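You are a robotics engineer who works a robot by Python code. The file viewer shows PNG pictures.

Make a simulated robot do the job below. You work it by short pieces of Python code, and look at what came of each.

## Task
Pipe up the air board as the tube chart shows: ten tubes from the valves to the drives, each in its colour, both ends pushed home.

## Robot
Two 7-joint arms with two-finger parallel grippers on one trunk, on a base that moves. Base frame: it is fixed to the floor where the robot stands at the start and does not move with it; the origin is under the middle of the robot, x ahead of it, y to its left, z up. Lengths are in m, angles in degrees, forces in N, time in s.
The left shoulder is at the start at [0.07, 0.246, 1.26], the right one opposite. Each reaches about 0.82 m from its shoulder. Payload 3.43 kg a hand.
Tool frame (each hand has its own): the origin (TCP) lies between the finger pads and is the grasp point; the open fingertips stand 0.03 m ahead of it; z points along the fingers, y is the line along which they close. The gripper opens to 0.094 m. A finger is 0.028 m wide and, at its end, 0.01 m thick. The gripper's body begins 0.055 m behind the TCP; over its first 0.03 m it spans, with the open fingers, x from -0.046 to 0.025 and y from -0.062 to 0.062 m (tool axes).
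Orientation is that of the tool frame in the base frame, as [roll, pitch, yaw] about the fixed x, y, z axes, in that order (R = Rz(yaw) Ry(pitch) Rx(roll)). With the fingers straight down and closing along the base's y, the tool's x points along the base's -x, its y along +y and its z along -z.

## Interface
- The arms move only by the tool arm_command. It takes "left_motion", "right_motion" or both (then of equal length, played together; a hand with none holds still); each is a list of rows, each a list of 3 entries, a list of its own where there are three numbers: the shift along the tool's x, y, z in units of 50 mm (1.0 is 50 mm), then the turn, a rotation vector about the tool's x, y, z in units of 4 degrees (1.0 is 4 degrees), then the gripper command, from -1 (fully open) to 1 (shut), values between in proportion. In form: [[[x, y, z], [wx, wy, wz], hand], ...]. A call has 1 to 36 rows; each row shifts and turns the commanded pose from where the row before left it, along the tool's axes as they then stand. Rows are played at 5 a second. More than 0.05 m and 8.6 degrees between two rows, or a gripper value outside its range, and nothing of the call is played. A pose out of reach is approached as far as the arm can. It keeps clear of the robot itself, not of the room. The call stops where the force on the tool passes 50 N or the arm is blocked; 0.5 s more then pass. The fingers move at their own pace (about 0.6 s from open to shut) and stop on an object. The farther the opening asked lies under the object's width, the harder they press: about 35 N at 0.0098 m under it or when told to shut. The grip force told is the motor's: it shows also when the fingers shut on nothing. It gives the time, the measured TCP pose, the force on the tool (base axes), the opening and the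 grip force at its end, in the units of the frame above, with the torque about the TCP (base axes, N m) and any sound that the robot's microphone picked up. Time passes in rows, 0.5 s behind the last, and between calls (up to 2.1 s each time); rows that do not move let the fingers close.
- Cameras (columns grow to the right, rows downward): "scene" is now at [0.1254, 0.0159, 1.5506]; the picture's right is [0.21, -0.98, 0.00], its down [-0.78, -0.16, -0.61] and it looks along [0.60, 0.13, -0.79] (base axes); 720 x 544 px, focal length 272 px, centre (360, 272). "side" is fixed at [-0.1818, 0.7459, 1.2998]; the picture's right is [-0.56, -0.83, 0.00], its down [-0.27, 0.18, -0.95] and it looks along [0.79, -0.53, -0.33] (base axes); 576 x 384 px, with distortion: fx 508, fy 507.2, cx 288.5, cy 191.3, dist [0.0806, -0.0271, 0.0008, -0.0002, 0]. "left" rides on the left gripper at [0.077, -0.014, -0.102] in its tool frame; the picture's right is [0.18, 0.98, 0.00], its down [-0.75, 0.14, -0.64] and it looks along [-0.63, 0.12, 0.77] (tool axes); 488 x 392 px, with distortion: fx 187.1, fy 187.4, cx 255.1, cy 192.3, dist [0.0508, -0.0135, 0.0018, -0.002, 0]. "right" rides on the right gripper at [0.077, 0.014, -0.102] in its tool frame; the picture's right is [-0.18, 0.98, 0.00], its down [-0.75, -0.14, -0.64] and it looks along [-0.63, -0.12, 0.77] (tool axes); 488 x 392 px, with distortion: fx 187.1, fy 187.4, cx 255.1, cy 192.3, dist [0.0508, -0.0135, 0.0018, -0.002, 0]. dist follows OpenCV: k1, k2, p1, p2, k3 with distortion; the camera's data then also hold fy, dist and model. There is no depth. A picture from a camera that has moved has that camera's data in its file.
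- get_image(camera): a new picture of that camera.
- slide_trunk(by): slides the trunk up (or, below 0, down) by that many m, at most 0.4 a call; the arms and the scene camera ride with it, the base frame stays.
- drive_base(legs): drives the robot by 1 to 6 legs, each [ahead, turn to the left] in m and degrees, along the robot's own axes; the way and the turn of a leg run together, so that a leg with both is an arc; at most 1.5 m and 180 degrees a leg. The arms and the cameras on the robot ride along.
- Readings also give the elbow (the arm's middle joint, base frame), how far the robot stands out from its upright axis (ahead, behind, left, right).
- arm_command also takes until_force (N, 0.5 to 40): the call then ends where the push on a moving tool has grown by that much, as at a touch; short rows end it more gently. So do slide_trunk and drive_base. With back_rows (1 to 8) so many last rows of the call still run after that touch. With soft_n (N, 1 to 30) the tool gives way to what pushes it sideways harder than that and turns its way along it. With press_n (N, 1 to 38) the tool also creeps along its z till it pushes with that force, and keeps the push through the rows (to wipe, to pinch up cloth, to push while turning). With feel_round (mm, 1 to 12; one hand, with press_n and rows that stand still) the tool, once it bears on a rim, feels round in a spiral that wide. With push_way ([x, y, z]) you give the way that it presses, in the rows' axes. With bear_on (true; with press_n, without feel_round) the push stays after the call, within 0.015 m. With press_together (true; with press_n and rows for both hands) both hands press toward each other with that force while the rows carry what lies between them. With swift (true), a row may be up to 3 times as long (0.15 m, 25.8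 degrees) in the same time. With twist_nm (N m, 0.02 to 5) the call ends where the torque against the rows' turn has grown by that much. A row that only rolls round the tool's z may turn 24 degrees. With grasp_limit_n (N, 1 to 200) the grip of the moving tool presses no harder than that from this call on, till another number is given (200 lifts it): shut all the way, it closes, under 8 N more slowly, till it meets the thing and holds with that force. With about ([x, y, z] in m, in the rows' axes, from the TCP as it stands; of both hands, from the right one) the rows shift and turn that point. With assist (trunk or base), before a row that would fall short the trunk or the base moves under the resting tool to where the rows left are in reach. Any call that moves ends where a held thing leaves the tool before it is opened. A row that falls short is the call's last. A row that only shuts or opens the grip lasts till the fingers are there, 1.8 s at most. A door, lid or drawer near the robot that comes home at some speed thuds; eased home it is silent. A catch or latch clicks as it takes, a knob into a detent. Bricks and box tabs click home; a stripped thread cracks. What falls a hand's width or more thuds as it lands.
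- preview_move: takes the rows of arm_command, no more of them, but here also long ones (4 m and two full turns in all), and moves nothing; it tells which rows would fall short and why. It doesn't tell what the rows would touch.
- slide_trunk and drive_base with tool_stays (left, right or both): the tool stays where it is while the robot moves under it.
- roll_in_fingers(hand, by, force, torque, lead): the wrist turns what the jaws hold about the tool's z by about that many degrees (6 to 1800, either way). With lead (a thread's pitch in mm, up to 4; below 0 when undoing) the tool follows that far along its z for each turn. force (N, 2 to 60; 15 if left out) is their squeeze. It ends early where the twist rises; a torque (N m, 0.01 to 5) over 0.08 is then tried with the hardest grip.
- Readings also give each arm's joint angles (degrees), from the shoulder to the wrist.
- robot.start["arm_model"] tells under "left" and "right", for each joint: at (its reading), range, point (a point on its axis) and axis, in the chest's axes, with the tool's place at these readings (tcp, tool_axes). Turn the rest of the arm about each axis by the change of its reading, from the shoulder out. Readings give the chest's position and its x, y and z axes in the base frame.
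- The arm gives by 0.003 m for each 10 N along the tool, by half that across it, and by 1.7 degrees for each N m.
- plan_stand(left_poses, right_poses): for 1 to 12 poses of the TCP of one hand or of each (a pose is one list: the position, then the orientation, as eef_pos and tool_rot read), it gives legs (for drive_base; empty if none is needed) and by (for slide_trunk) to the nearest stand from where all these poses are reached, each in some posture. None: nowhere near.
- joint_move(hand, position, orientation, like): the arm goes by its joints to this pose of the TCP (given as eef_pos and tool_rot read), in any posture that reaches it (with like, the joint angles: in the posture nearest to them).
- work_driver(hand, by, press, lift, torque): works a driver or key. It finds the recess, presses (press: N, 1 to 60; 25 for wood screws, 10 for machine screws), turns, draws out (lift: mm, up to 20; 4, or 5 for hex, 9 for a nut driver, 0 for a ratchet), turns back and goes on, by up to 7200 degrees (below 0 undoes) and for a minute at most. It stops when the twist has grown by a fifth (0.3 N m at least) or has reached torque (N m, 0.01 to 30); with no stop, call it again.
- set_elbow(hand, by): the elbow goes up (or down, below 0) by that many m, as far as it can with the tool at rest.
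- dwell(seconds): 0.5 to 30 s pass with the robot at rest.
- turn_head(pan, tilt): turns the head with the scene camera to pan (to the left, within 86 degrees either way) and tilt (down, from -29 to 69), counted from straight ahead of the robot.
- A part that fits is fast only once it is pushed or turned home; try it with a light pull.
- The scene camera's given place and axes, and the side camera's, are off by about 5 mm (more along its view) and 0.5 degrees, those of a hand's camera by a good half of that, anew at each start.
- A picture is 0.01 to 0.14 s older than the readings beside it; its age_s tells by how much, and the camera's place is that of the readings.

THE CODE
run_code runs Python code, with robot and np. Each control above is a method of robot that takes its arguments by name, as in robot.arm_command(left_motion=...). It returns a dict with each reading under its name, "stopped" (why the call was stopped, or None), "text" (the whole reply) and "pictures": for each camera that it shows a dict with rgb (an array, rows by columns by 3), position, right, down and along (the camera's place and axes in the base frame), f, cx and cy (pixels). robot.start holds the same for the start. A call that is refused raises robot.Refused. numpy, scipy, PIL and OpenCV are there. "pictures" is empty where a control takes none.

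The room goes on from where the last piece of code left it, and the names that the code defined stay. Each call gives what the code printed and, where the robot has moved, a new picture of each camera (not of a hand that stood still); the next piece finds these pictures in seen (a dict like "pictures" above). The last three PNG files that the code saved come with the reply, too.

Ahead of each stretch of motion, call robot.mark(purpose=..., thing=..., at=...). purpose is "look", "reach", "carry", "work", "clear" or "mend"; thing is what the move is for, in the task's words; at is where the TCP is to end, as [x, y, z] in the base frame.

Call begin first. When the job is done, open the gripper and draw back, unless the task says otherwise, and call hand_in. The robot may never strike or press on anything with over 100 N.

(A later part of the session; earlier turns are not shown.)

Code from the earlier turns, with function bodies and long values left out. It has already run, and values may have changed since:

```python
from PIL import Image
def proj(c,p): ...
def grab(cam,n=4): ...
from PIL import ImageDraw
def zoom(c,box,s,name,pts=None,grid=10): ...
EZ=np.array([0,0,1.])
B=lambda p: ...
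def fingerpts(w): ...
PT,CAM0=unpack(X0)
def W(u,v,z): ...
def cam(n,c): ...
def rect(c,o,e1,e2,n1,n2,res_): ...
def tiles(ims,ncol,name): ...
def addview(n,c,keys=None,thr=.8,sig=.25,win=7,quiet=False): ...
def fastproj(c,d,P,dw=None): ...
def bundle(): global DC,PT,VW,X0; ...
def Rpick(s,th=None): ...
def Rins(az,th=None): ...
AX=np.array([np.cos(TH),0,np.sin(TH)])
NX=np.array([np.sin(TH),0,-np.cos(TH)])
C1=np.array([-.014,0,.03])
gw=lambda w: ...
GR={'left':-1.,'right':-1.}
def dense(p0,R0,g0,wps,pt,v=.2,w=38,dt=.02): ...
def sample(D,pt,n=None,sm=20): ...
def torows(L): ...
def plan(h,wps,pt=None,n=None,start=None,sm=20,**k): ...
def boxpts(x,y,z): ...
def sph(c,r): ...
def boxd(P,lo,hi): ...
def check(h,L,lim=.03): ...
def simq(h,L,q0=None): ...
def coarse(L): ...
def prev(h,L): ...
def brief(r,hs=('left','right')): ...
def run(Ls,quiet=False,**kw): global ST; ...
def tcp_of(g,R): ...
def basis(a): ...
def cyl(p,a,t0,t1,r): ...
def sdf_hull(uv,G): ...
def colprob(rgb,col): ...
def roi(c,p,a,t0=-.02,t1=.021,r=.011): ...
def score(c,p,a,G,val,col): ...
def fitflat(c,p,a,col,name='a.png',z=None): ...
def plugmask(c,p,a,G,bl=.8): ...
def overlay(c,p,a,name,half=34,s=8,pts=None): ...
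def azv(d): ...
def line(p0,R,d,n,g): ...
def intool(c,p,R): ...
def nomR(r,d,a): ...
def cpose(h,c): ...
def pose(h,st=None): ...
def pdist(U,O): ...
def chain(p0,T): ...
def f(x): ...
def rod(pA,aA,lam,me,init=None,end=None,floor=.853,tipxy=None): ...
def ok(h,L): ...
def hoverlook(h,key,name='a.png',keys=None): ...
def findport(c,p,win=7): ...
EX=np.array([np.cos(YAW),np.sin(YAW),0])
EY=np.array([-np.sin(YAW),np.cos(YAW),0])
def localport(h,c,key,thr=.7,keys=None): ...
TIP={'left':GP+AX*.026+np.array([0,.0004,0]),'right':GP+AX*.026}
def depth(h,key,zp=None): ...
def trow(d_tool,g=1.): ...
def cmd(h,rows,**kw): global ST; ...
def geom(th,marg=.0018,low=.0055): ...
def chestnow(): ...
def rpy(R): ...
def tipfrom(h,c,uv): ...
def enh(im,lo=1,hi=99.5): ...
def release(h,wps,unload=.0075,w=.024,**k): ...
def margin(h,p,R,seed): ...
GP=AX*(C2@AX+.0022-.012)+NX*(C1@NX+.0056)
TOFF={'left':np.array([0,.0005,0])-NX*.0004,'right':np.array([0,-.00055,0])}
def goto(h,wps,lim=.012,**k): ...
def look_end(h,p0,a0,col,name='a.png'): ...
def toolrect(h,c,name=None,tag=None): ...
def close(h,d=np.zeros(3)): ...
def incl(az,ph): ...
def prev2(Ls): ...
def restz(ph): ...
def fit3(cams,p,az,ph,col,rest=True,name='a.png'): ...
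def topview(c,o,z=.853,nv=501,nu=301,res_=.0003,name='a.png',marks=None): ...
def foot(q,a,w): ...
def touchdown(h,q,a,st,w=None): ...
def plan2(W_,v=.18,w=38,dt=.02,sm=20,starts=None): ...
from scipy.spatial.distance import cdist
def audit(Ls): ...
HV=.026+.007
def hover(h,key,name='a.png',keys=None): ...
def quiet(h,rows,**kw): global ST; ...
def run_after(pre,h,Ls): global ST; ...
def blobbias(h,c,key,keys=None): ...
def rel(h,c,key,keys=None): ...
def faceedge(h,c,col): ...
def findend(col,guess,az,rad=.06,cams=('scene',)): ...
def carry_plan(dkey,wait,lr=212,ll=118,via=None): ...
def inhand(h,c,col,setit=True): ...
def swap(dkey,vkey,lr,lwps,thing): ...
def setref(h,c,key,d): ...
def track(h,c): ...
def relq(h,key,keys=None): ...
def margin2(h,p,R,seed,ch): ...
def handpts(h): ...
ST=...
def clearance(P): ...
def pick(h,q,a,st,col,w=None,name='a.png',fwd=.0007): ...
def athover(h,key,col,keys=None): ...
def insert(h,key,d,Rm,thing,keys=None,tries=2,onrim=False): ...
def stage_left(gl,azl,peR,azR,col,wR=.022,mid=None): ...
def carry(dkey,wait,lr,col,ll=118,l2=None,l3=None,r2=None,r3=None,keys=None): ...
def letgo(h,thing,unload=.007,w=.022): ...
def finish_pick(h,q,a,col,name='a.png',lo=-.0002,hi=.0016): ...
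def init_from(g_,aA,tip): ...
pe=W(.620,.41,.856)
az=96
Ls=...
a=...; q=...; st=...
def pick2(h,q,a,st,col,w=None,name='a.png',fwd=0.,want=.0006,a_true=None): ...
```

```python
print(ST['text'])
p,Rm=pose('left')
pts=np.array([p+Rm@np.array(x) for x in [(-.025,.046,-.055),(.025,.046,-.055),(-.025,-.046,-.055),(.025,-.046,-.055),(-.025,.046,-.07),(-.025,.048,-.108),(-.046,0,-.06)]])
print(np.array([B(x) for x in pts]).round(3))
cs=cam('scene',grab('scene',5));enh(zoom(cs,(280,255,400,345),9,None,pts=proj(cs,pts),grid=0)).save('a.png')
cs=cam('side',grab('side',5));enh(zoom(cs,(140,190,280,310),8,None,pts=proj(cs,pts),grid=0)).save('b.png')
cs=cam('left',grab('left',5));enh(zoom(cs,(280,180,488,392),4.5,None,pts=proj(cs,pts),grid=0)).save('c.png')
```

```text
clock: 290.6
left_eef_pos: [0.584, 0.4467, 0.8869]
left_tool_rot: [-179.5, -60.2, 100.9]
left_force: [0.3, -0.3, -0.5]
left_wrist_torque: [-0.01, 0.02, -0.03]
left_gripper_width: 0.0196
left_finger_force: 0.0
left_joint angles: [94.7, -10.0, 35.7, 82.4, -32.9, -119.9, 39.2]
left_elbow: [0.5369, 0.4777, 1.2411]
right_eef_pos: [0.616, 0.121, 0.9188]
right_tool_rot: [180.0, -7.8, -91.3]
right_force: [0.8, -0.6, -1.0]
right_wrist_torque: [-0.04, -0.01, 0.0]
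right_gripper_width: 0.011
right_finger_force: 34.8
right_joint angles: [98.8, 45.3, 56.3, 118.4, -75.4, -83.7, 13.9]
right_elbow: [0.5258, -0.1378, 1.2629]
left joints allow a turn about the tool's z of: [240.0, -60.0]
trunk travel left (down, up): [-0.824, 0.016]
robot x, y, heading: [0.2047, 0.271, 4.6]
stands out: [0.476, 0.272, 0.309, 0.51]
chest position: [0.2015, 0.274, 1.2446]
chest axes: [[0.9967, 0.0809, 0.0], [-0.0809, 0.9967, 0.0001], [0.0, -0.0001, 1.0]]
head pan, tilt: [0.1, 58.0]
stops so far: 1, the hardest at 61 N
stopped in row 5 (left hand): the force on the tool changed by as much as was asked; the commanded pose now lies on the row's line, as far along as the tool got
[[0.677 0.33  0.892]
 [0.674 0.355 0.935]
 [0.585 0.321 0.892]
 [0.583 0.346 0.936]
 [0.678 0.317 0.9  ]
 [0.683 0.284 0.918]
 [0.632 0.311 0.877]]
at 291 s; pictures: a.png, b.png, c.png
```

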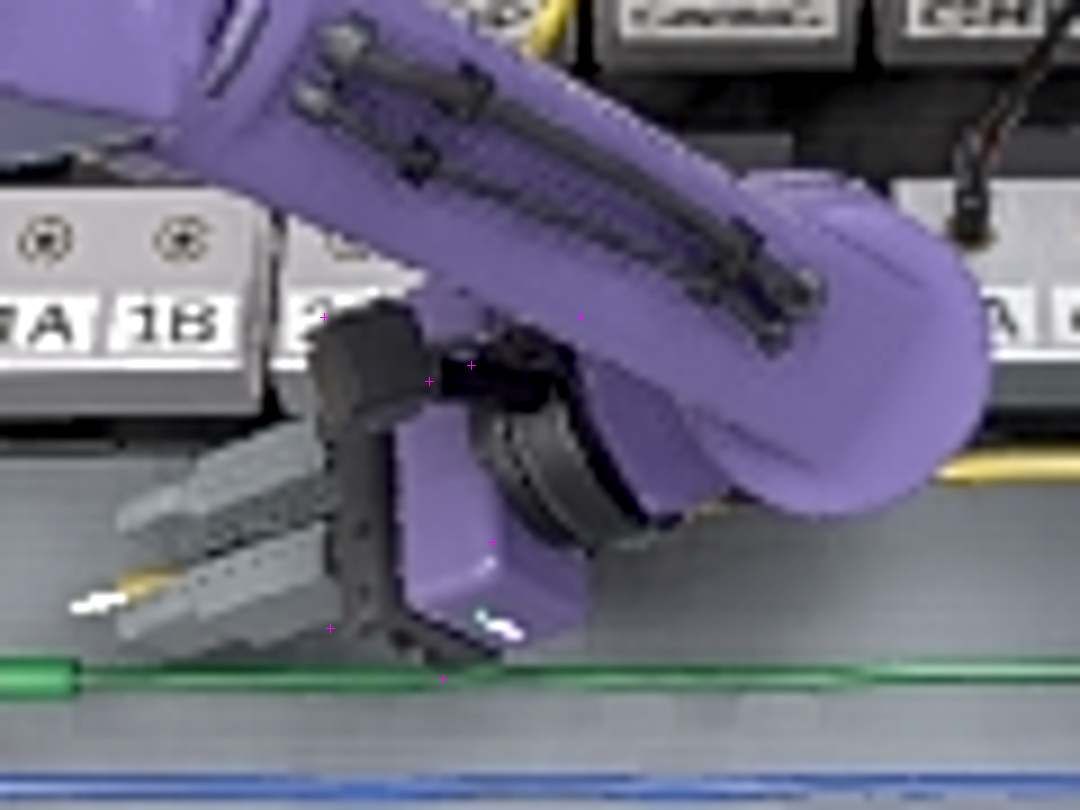

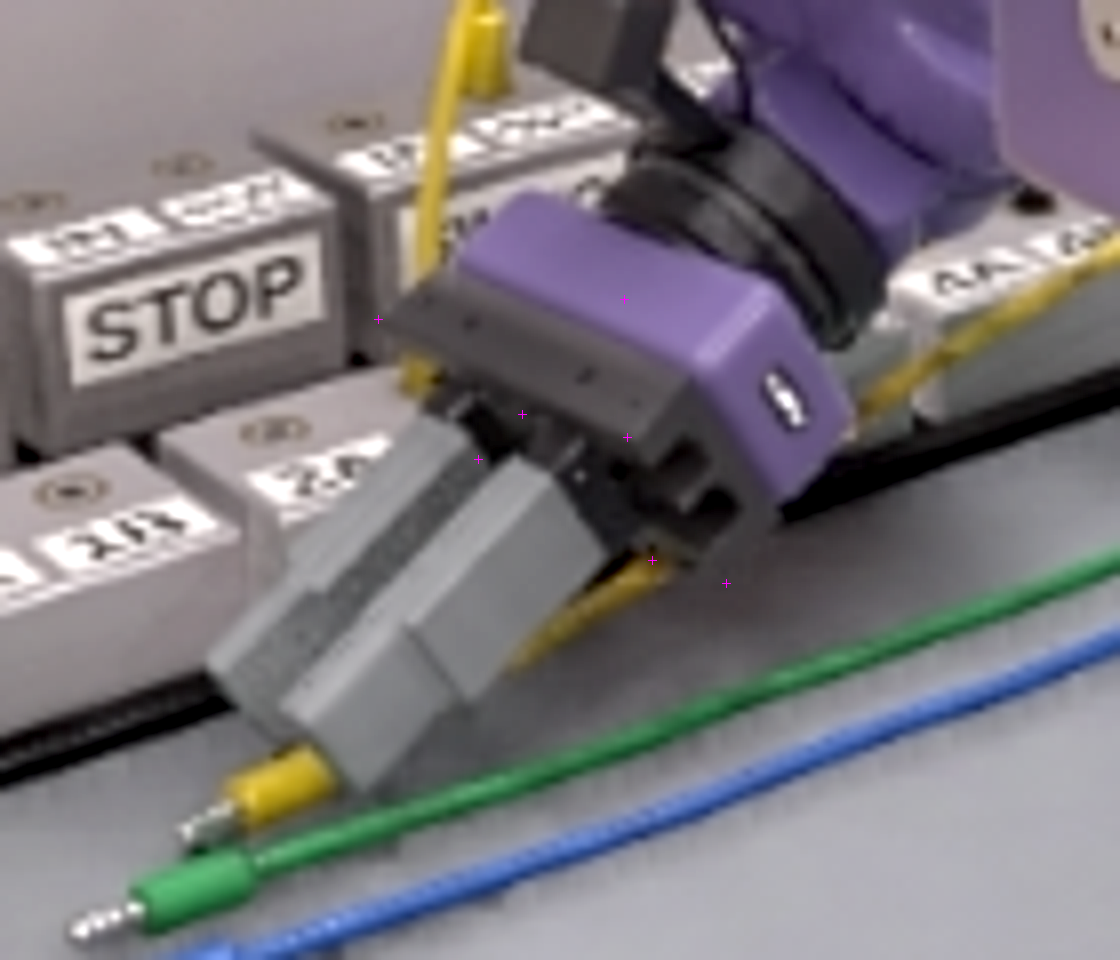

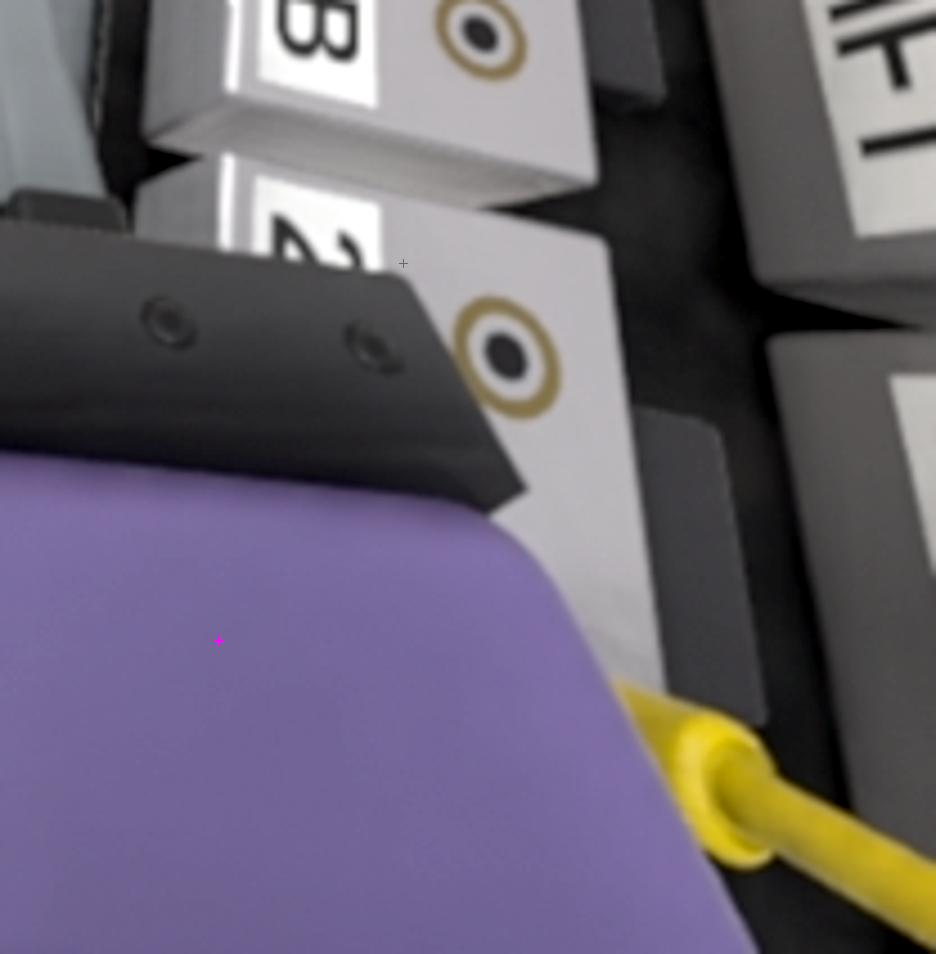

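```python
R=Rpick(azv(89));qq=W(.6245,B(q)[1]+.0002,0);G_=GP
Ls=plan2({'left':[(qq+.8635*EZ,R,None,.03),(qq+.8615*EZ,R,None,.02),(qq+.8592*EZ,R,None,.01)],'right':[None,(W(.628,.06,.886),Rpick(incl(266,52))),(W(.628,.06,.886),Rpick(incl(271,52)))]},sm=6)
n0=len(Ls['left']);Ls['left']+=line(Ls['left'][-1][0],R,-.007*EZ,7,GR['left'])[1:];Ls['right']+=[Ls['right'][-1]]*7
if audit(Ls):
    run(Ls,until_force=2.5)
    e,f0,m0,p,Rm=finish_pick('left',q,azv(92),'y');Image.fromarray(m0).save('a.png')
```

```text
rows 11 {'left': {'valves': (0.005, 0), 'table': (0.014, 11)}, 'right': {}}
 hand gap 0.053 1 span [0.35 0.35 0.35 0.35]
  every row is in reach
STOPPED: stopped in row 11 (left hand): the force on the tool changed by as much as was asked; the commanded pose now lies on the row's line, as far along as the tool got
  | left joints allow a turn about the tool's z of: [240.0, -60.0]
  | right joints allow a turn about the tool's z of: [170.0, -180.0]
  | stops so far: 1, the hardest at 61 N
  | stopped in row 11 (left hand): the force on the tool changed by as much as was asked; the commanded pose now lies on the row's line, as far along as the tool got
left t 293.3 tcp [0.6253 0.3844 0.8771] F [-0.1, 0.1, 0.9] w 0.0194 0.0 q [93.7, -11.0, 35.2, 84.4, -39.3, -118.2, 37.3] chest z 1.2446
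right t 293.3 tcp [0.6279 0.0572 0.9196] F [-0.2, -0.8, -1.0] w 0.011 34.4 q [99.0, 45.5, 56.2, 119.1, -76.6, -83.8, 6.6] chest z 1.2446
  err mm [ 1.4696 -2.4553  2.8216] deg [ 0.27  0.18 -0.52]
  err mm [-1.9154 -0.7331  1.1069] deg [ 0.09  0.2  -0.03]
fit [0.6265 0.4099 0.8551] az 96.5 misfit 0.12
  along 3.7 face 4.3 lat 0.0 yaw -8.0 corner 0.8495
at 293 s; pictures: scene, right, left, side, a.png
```

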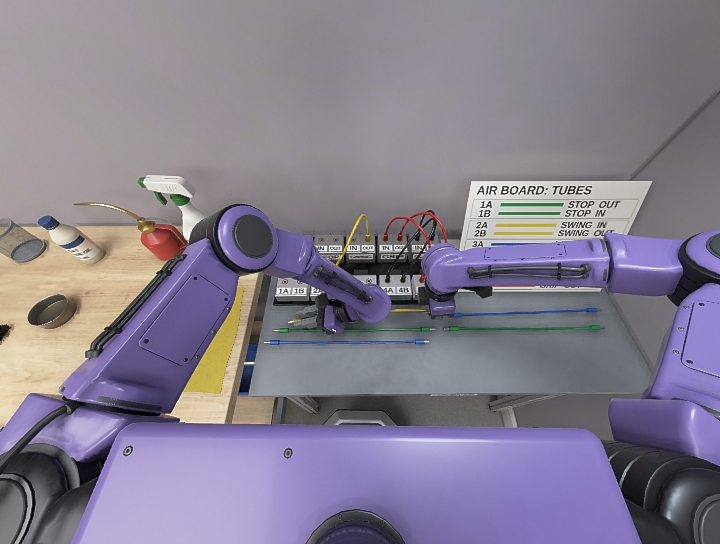

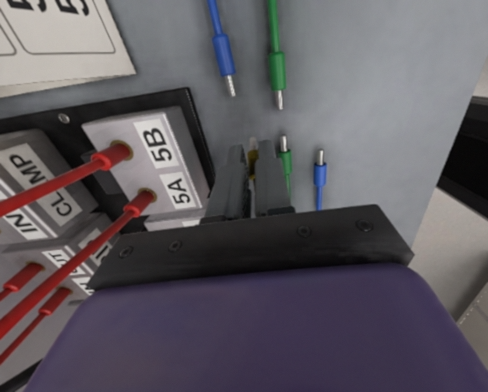

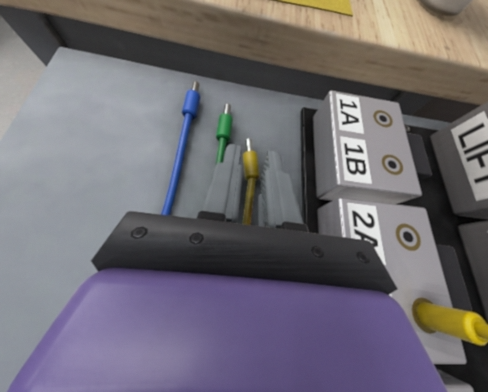

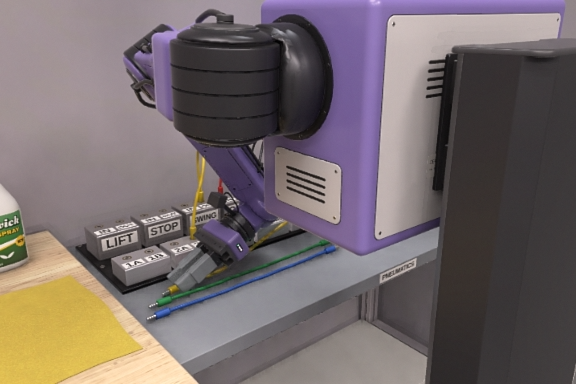

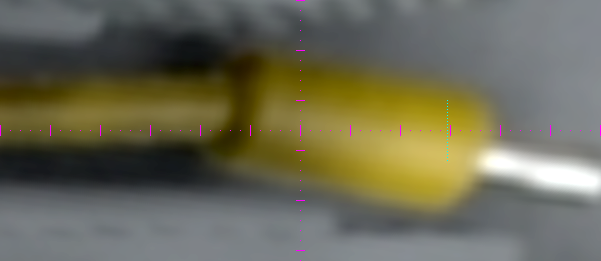

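```python
print(close('left',AX*.0036+NX*.0003))
c=grab('left',3);toolrect('left',c,'a.png');inhand('left',c,'y')
p,Rm=pose('left');cs=cam('side',grab('side',5));t=p+Rm@TIP['left'];overlay(cs,t-Rm@AX*.026,Rm@AX,'b.png',half=22,s=16)
```

```text
| left joints allow a turn about the tool's z of: [240.0, -70.0]
  | stops so far: 1, the hardest at 61 N
left t 294.1 tcp [0.6258 0.3882 0.8757] F [0.0, 0.1, 1.2] w 0.011 35.2 q [93.9, -10.5, 35.1, 84.8, -39.8, -117.8, 37.1] chest z 1.2446
True
  in hand: face 4.4 lat 0.3
at 294 s; pictures: scene, left, side, a.png, b.png
```

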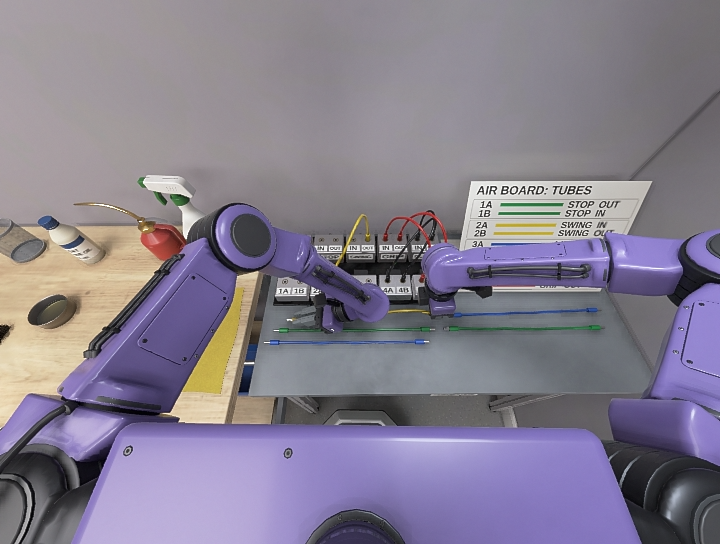

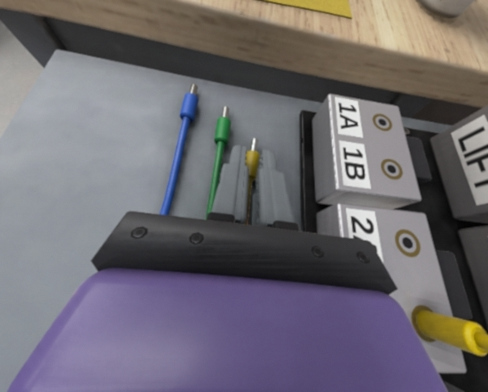

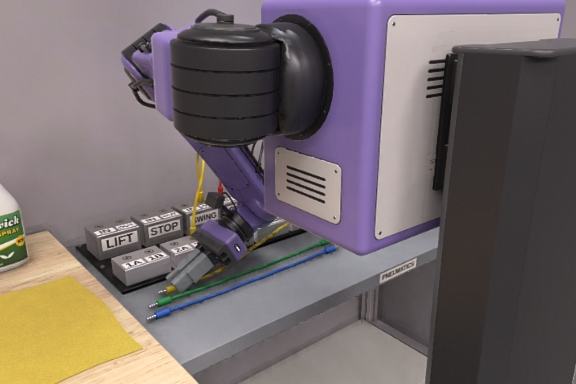

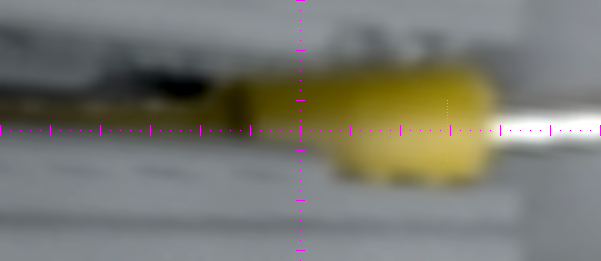

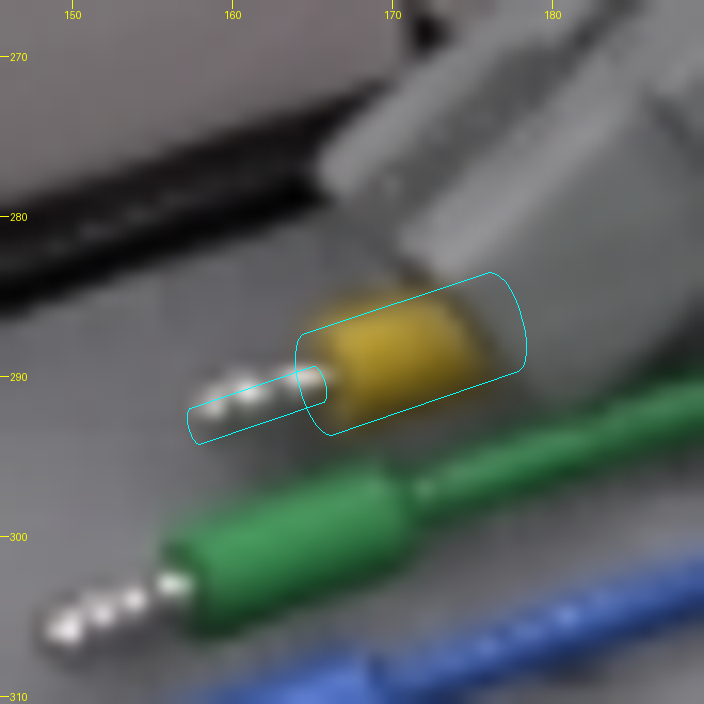

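```python
r_=carry('SWING IN',W(.632,.26,.99),212,'yellow',ll=118,l2=W(.60,.40,.955),l3=W(.73,.41,1.0),r2=W(.58,.11,.945),r3=W(.60,.19,.985))
if r_ is not None:
    p,Rm=pose('left');cs=cam('side',grab('side',5));t=p+Rm@TIP['left'];enh(overlay(cs,t-Rm@AX*.026,Rm@AX,None,half=22,s=16,pts=proj(cs,np.array([PT['SWING IN'],PT['STOP OUT']])))).save('b.png')
```

```text
rows 26 {'left': {'table': (0.018, 0), 'valves': (0.01, 1)}, 'right': {}}
 hand gap 0.044 3 span [0.35 0.34 0.32 0.3  0.28 0.26 0.22 0.22 0.23]
  every row is in reach
  | left joints allow a turn about the tool's z of: [170.0, -250.0]
  | right joints allow a turn about the tool's z of: [70.0, -330.0]
  | stops so far: 1, the hardest at 61 N
left t 299.7 tcp [0.8474 0.2816 0.9653] F [-0.1, -0.8, 0.1] w 0.011 34.8 q [93.0, 25.7, 67.5, 76.9, -61.1, -47.4, -4.1] chest z 1.2373
right t 299.7 tcp [0.6154 0.2511 1.0142] F [-0.5, 0.5, 0.4] w 0.011 35.4 q [99.1, 30.1, 71.4, 130.8, -102.4, -76.4, 98.8] chest z 1.2373
  err mm [ 0.3298  1.0048 -2.0524] deg [-0.07 -0.07  0.21]
  err mm [1.9361 1.7709 0.2561] deg [-0.15 -0.27  0.46]
  in hand: face 4.7 lat -0.2
  blob bias mm [ 0.1274  0.1861 -0.1195]
  ports used ['3B', 'STOP IN', 'STOP OUT'] shift [ 0.5222 -0.4916  0.6795] res 0.4
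  port minus tip (u,v,z) mm [-0.13 -1.06 -3.33]  lateral -0.62  toward camera -0.87
at 304 s; pictures: scene, right, left, side, a.png, b.png
```

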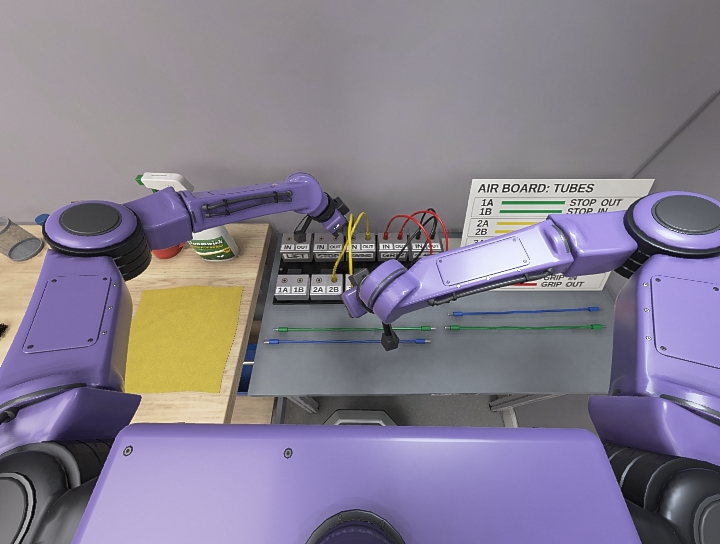

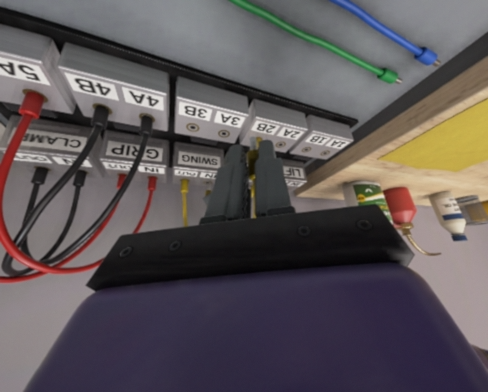

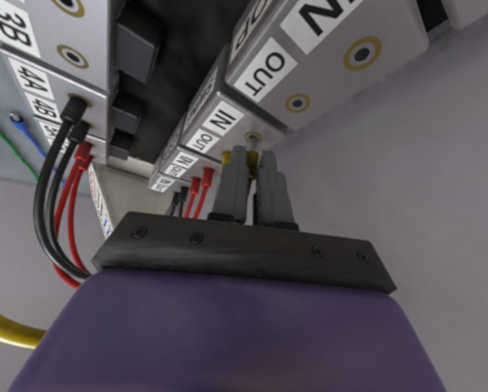

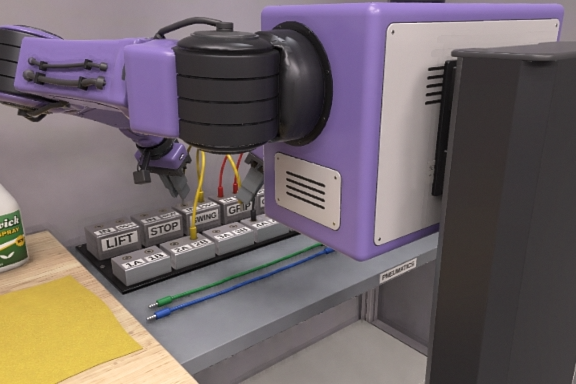

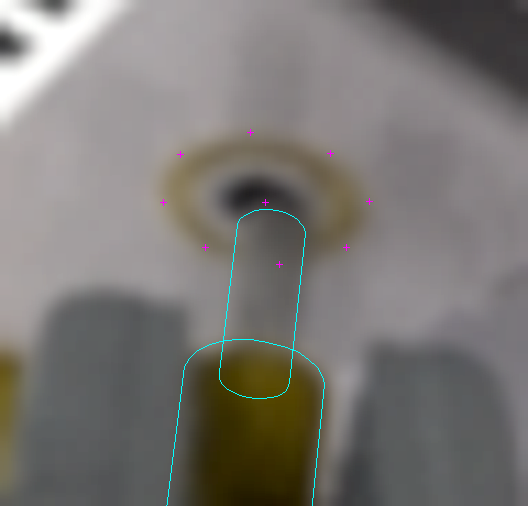

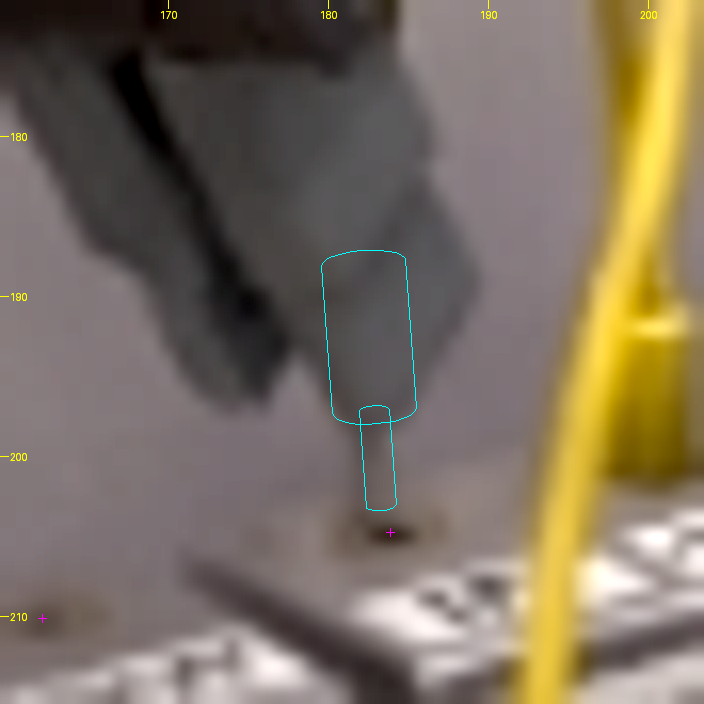

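```python
ims=[]
for n,hf,s in(('right',16,16),('scene',12,21),('side',14,18)):
    cs=cam(n,grab(n,6));u=proj(cs,t);box=(int(u[0])-hf,int(u[1])-hf,int(u[0])+hf,int(u[1])+hf)
    pts=proj(cs,np.array([PT['SWING IN'],t,t+.014*EZ,PT['SWING OUT'],PT['STOP OUT']]))
    im=enh(zoom(cs,box,s,None,grid=0));dr=ImageDraw.Draw(im)
    for x in (pts+.5-box[:2])*s: dr.line([x[0]-3,x[1],x[0]+3,x[1]],fill=(255,0,255));dr.line([x[0],x[1]-3,x[0],x[1]+3],fill=(255,0,255))
    ims.append(np.array(im.resize((500,500))))
tiles(ims,3,'a.png')
```

```text
at 305 s; pictures: a.png
```

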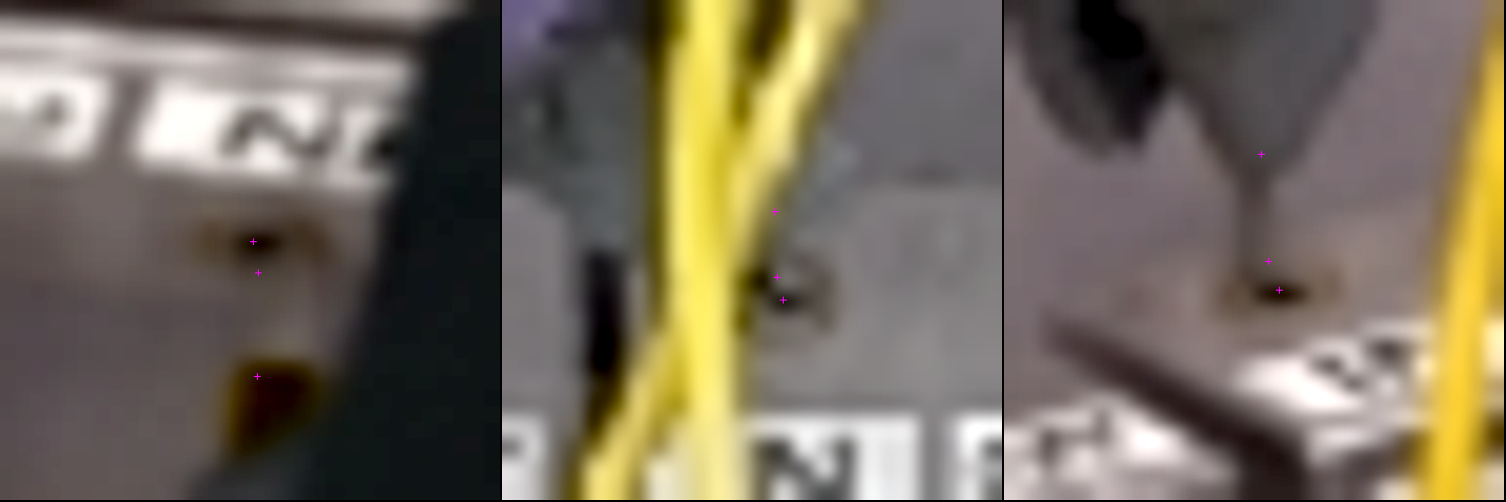

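```python
c,d,Rm=r_
s=(NX-AX*.6)*.0014;TIP['left']=TIP['left']+s;d=d-Rm@s
ok_=insert('left','SWING IN',d,Rm,'yellow tube into SWING IN');print(ok_)
_=hover('left','SWING IN')
```

```text
left done F [-0.1, -1.5, 2.5] []
ports used ['3B', 'STOP IN', 'STOP OUT']   lateral 0.74  toward camera 0.03 z 6.41
  tracked: lateral 0.75 toward camera 0.11 z 6.51 n 7309 misfit 0.11
   left done F [-0.5, 0.4, 19.1] ['heard: snap']
ports used ['3B', 'STOP IN', 'STOP OUT']   lateral 0.57  toward camera -0.02 z 13.98
  tracked: lateral 0.58 toward camera -0.04 z 13.94 n 6628 misfit 0.13
True
  ports used ['3B', 'STOP IN', 'STOP OUT'] shift [ 0.0838  0.1024 -1.5546] res 0.7
  port minus tip (u,v,z) mm [ 0.46  0.23 13.98]  lateral 0.57  toward camera -0.02
at 310 s; pictures: scene, left, side, a.png
```

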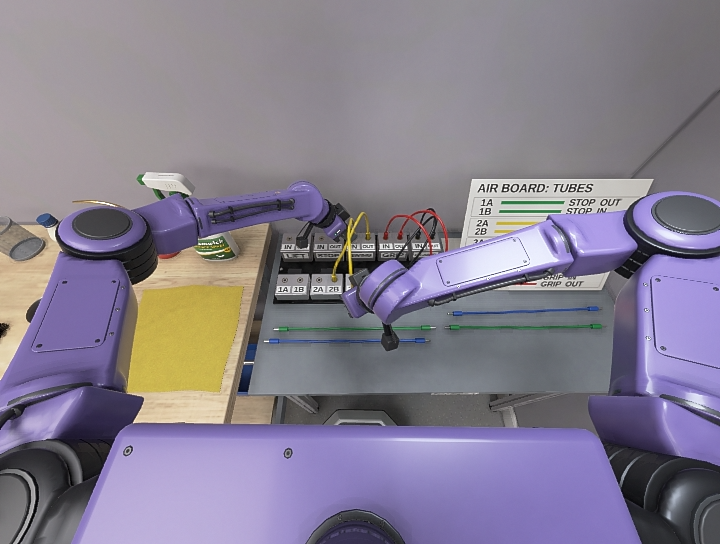

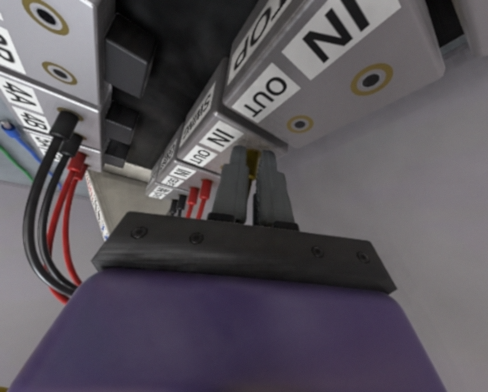

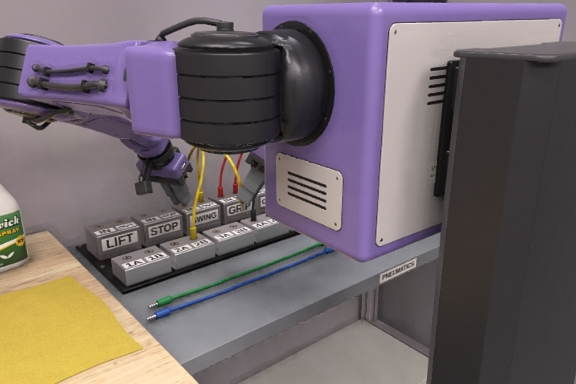

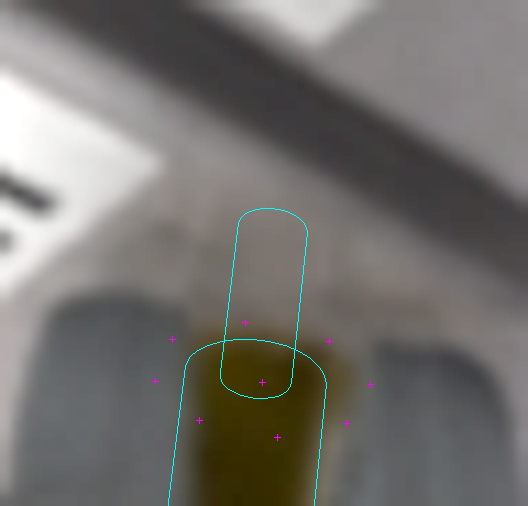

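```python
def swap2(dkey,vkey,lr,lwps,rvia,thing,first=None):
    pre,(p,Rm)=letgo('left',thing+' in '+dkey);GR['left']=gw(.022);g=p+Rm@GP;pv=PT[vkey];Ri=Rins(lr)
    Ls=plan2({'left':[(g-Rm[:,2]*.03+EY*.005 if first is None else g+first,Rm,None,.1)]+lwps,'right':[None,rvia,(pv+azv(lr)*.014+EZ*.072,Ri),(pv+EZ*.05,Ri,1.,.1),(pv+EZ*(HV+.002),Ri,1.,.05)]})
    if not audit(Ls): GR['left']=1.;return False
    run_after(pre,'left',Ls);return not ST['stopped']
if swap2('SWING IN','2A',196,[(W(.825,.39,1.0),Rins(113)),(W(.74,.475,1.01),Rins(105)),(W(.68,.495,1.0),Rins(98,np.radians(75))),None],(W(.635,.315,.985),Rins(203)),'yellow tube'):
    r_=athover('right','2A','y')
```

```text
rows 15 {'left': {'bottle': (0.016, 8)}, 'right': {}}
 hand gap 0.088 11 span [0.24 0.22 0.2  0.14 0.15 0.17]
  every row is in reach
  | left joints allow a turn about the tool's z of: [160.0, -280.0]
  | right joints allow a turn about the tool's z of: [70.0, -280.0]
  | stops so far: 1, the hardest at 61 N
left t 313.8 tcp [0.6793 0.5106 1.0321] F [-0.4, -0.1, 0.5] w 0.0219 0.1 q [108.8, 73.2, 65.9, 117.3, -53.8, -85.1, -15.7] chest z 1.2364
right t 313.8 tcp [0.7083 0.3502 0.948 ] F [-0.7, -0.3, -0.3] w 0.011 34.9 q [89.8, 3.3, 70.2, 93.5, -101.8, -76.3, 107.5] chest z 1.2364
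  in hand: face 0.4 lat -0.4
  blob bias mm [ 0.0025 -0.1964 -0.0406]
  ports used ['1A', '1B', '2A', '3A', '3B'] shift [ 0.8311  0.7728 -0.9996] res 0.7
  port minus tip (u,v,z) mm [-0.28  1.83 -8.24]  lateral 1.82  toward camera -0.23
at 314 s; pictures: scene, right, left, side, a.png
```

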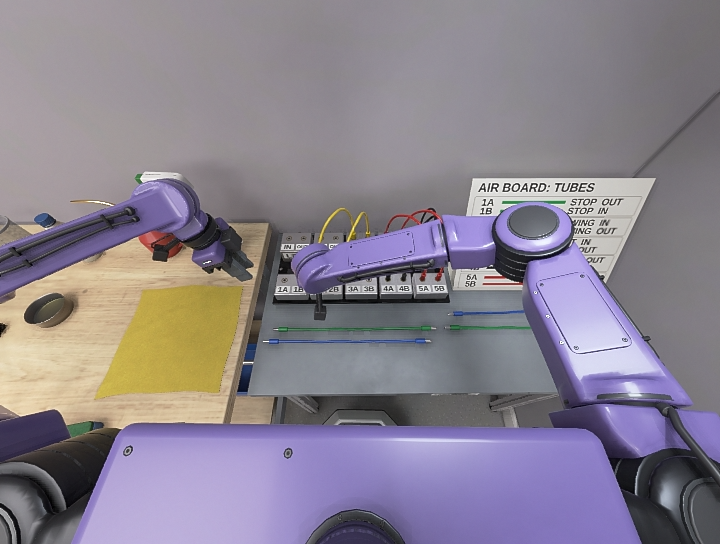

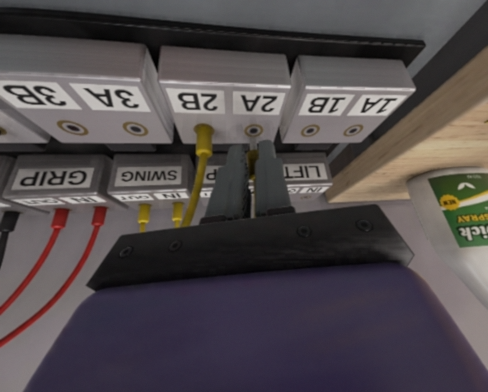

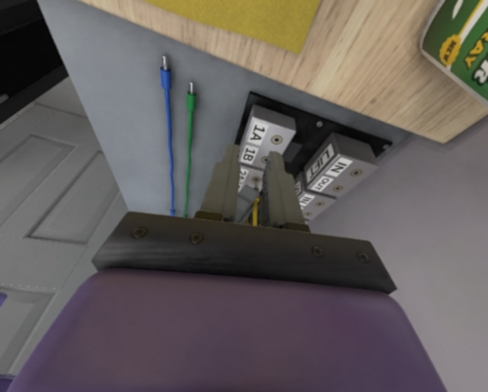

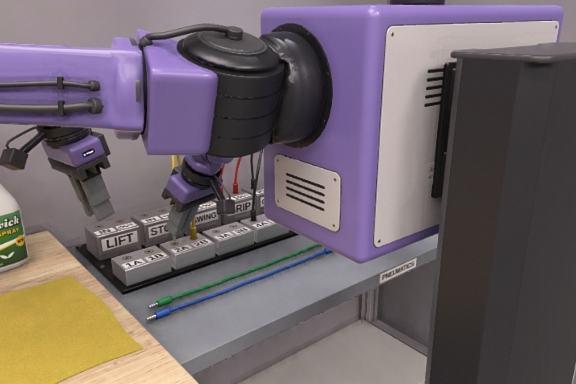

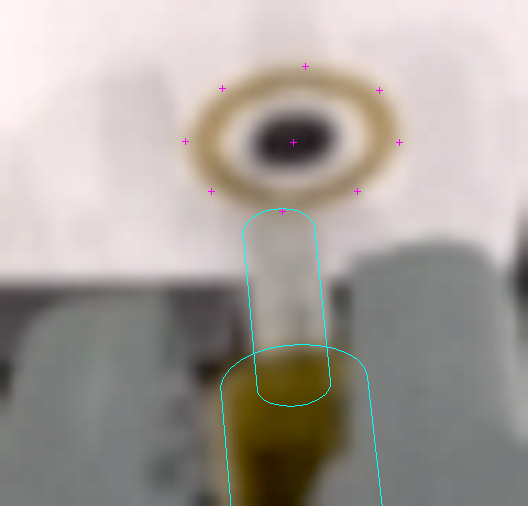

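```python
c,d,Rm=r_
ok_=insert('right','2A',d,Rm,'yellow tube into 2A');print(ok_)
_=hover('right','2A')
```

```text
right done F [0.0, 0.0, 0.0] []
ports used ['1A', '1B', '3A', '3B']   lateral 0.68  toward camera 0.91 z -3.48
  tracked: lateral 0.65 toward camera 0.95 z -3.39 n 10880 misfit 0.12
   right done F [-0.5, -0.1, 4.1] []
ports used ['1A', '1B', '3A', '3B']   lateral 0.14  toward camera -0.97 z 7.09
  tracked: lateral 0.16 toward camera -0.95 z 7.17 n 9897 misfit 0.15
   right done F [0.1, -0.8, 18.3] ['heard: snap']
ports used ['1A', '1B', '3A', '3B']   lateral 0.09  toward camera -1.04 z 13.48
  tracked: lateral 0.05 toward camera -0.97 z 13.53 n 9334 misfit 0.18
True
  ports used ['1A', '1B', '3A', '3B'] shift [ 1.9908  0.8132 -0.398 ] res 0.6
  port minus tip (u,v,z) mm [ 0.97  0.35 13.48]  lateral 0.09  toward camera -1.03
at 319 s; pictures: scene, right, side, a.png
```

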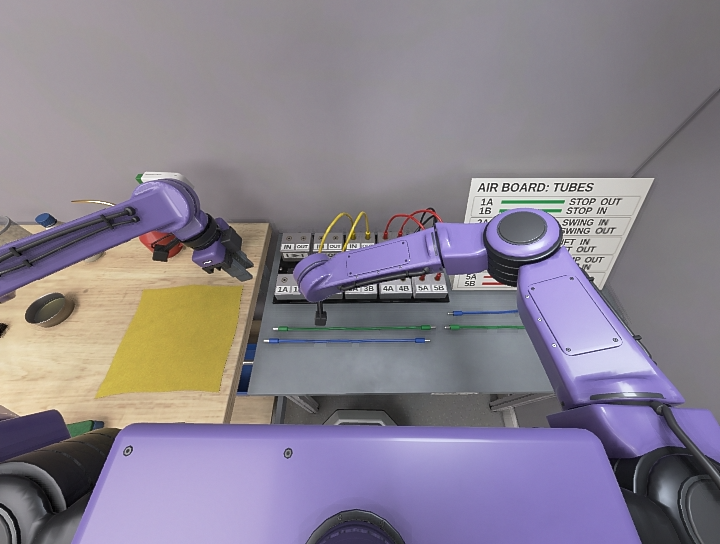

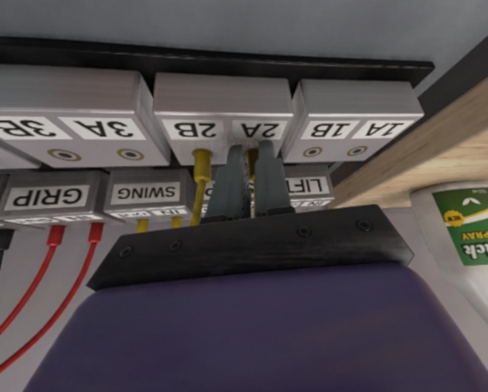

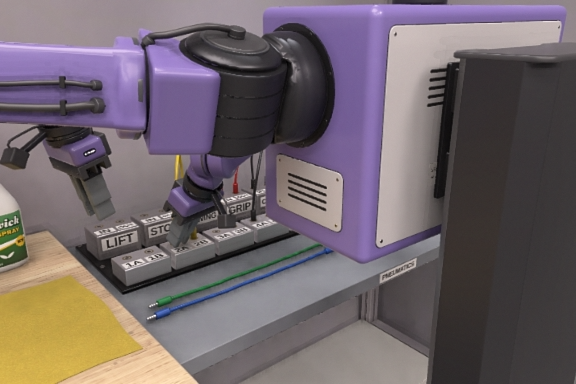

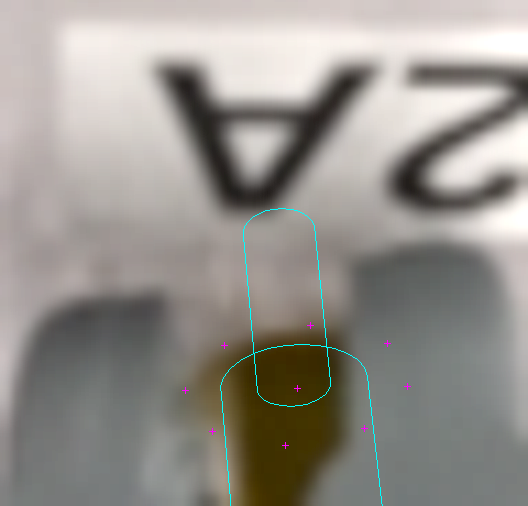

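```python
def audit(Ls):
    o={h:check(h,L,.03) for h,L in Ls.items()};print('rows',len(list(Ls.values())[0])-1,o);good=True
    for h in o:
        if o[h].get('bottle',(1,))[0]<.018 or o[h].get('wall',(1,))[0]<.003 or o[h].get('chart',(1,))[0]<.01 or o[h].get('bench',(1,))[0]<.01: good=False
    if len(Ls)==2:
        gap=[];span=[]
        for a,b in zip(Ls['left'],Ls['right']):
            fp=np.r_[fingerpts(.012)]
            gap.append(cdist(a[0]+np.r_[handpts('left'),fp]@a[1].T,b[0]+np.r_[handpts('right'),fp]@b[1].T).min());span.append(np.linalg.norm(a[0]+a[1]@GP-b[0]-b[1]@GP))
        print(' hand gap',round(min(gap),3),int(np.argmin(gap)),'span',np.round(span[::3],2));good&=min(gap)>.03
    t=prev2(Ls);print(' ',t,'' if good else 'TOO CLOSE');return good and t=='every row is in reach'
pe=PT['g1L']*[1,1,0]+.856*EZ;peR=PT['g1R']*[1,1,0]+.856*EZ;print(B(pe),B(peR))
pre,(p,Rm)=letgo('right','yellow tube in 2A',unload=.0065);GR['right']=gw(.022);g_=p+Rm@GP
Ls=plan2({'right':[(g_-Rm[:,2]*.035,Rm,None,.1),(W(.635,.30,.97),Rins(210)),(W(.62,.13,.975),Rins(242,np.radians(80))),(peR+W(.025,-.02,.10),Rpick(azv(264),np.radians(15))),None],
 'left':[None,None,(W(.63,.48,.965),Rins(93,np.radians(100))),(pe+W(.005,.008,.06),Rpick(azv(90),np.radians(40))),(pe+.02*EZ,Rpick(azv(90)),None,.08)]},v=.2)
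if audit(Ls):
    run_after(pre,'right',Ls)
    if not ST['stopped']:
        robot.mark(purpose='reach',thing='green tube, left end',at=tcp_of(pe,Rpick(azv(90))))
        q,a,st=look_end('left',pe,azv(90),'g')
else: GR['right']=1.
```

```text
[0.5996 0.4441 0.856 ] [0.5995 0.0748 0.856 ]
rows 19 {'right': {}, 'left': {}}
 hand gap 0.095 2 span [0.18 0.17 0.22 0.31 0.37 0.4  0.4 ]
  every row is in reach 
  | left joints allow a turn about the tool's z of: [240.0, -100.0]
  | right joints allow a turn about the tool's z of: [210.0, -220.0]
  | stops so far: 1, the hardest at 61 N
right t 323.7 tcp [0.6243 0.0563 0.9874] F [-0.2, 0.1, -1.0] w 0.0221 0.0 q [108.4, 43.7, 59.8, 120.9, -58.0, -100.9, 19.8] chest z 1.2347
left t 323.7 tcp [0.6031 0.4198 0.901 ] F [0.5, -0.4, 0.5] w 0.0219 0.0 q [99.6, -1.5, 38.5, 98.8, -40.0, -120.5, 44.3] chest z 1.2347
fit [0.5996 0.4436 0.856 ] az 88.6 misfit 0.074
  along 0.3 lat -2.4 n -22.9 yaw 1.8
at 324 s; pictures: scene, right, left, side, a.png
```

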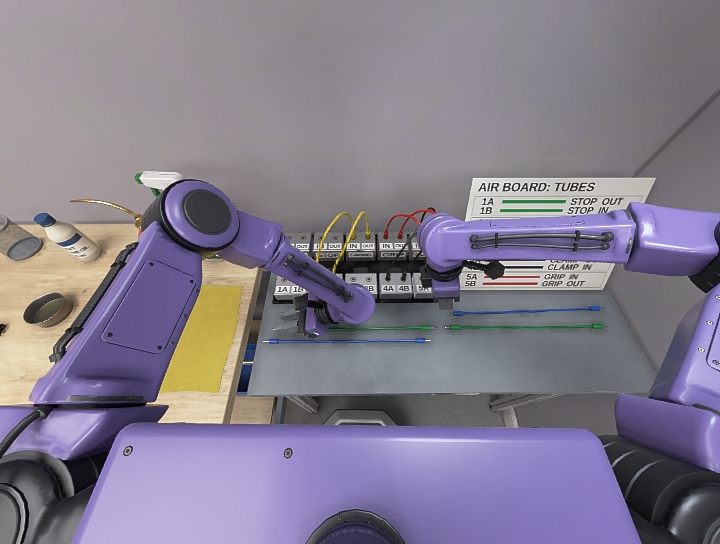

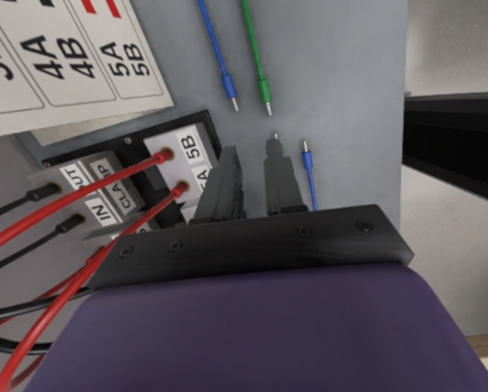

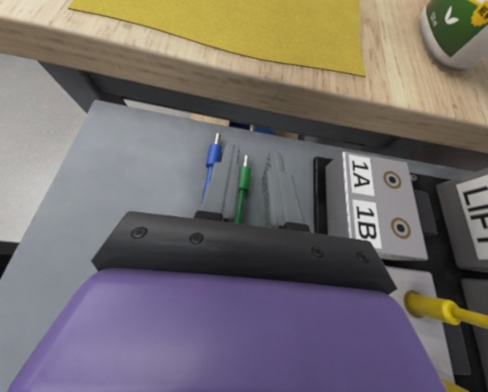

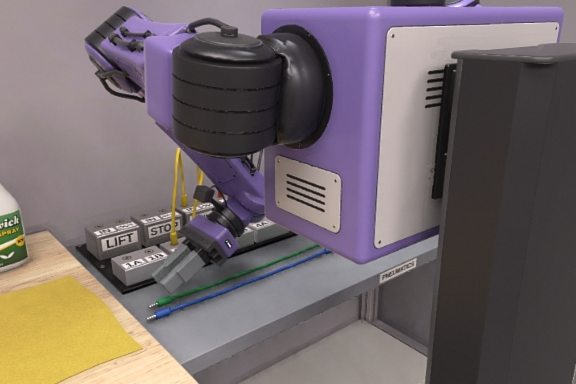

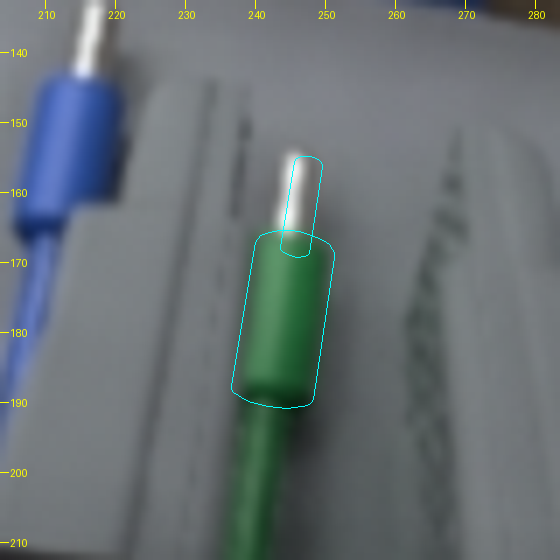

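```python
got=pick2('left',q,azv(89.3),st,'g',w=.022,want=0.0002,fwd=0.0)
print(got)
if got:
    p,Rm=pose('left');g_=p+Rm@GP;gl=W(.60,B(g_)[1]-.023,.886)
    Ls=plan2({'left':[(g_+.012*EZ-.003*EY,Rm,1.,.08),((g_+gl)/2+.012*EZ,Rpick(incl(90,28))),(gl,Rpick(incl(90,52))),None],
     'right':[None,None,(peR+W(.01,-.003,.06),Rpick(azv(270),np.radians(38))),(peR+.02*EZ,Rpick(azv(270)),None,.08)]})
    if audit(Ls):
        robot.mark(purpose='reach',thing='green tube, right end',at=tcp_of(peR,Rpick(azv(270))))
        run(Ls);q,a,st=look_end('right',peR,azv(270),'g',name='b.png')
```

```text
touched corner z 0.8506 0.8497 F [0.3, -0.6, 0.1] q [95.8, -3.1, 36.8, 95.9, -42.9, -119.0, 43.7] []
fit [0.6003 0.4444 0.8562] az 90.4 misfit 0.102
  along -0.4 face 0.0 lat -1.1 yaw -1.1 corner 0.8506
  | left joints allow a turn about the tool's z of: [240.0, -100.0]
  | stops so far: 1, the hardest at 61 N
left t 326.9 tcp [0.5995 0.4205 0.8767] F [0.7, 0.5, 0.9] w 0.0111 34.9 q [95.8, -3.2, 36.7, 95.9, -42.9, -119.0, 43.7] chest z 1.2347
  face 0.6
True
rows 13 {'left': {'table': (0.017, 0)}, 'right': {}}
 hand gap 0.05 13 span [0.4  0.4  0.38 0.35 0.35]
  every row is in reach 
  | left joints allow a turn about the tool's z of: [180.0, -150.0]
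  | right joints allow a turn about the tool's z of: [70.0, -240.0]
  | stops so far: 1, the hardest at 61 N
left t 329.9 tcp [0.5987 0.4259 0.9169] F [-0.1, -0.4, 0.4] w 0.0111 34.9 q [100.7, 47.3, 55.0, 126.2, -77.2, -85.1, 15.2] chest z 1.2339
right t 329.9 tcp [0.5995 0.1007 0.898 ] F [0.7, 0.0, -0.4] w 0.0221 0.0 q [98.4, -7.3, 39.5, 94.0, -37.7, -121.7, 43.4] chest z 1.2339
  err mm [-1.4138  0.3245 -0.8341] deg [-0.3   0.22 -0.32]
  err mm [1.8293 2.3943 0.6064] deg [ 0.05 -0.09 -0.25]
fit [0.6015 0.0695 0.856 ] az -90.0 misfit 0.08
  along 7.7 lat -0.2 n -20.6 yaw -0.3
at 330 s; pictures: scene, right, left, side, a.png, b.png
```

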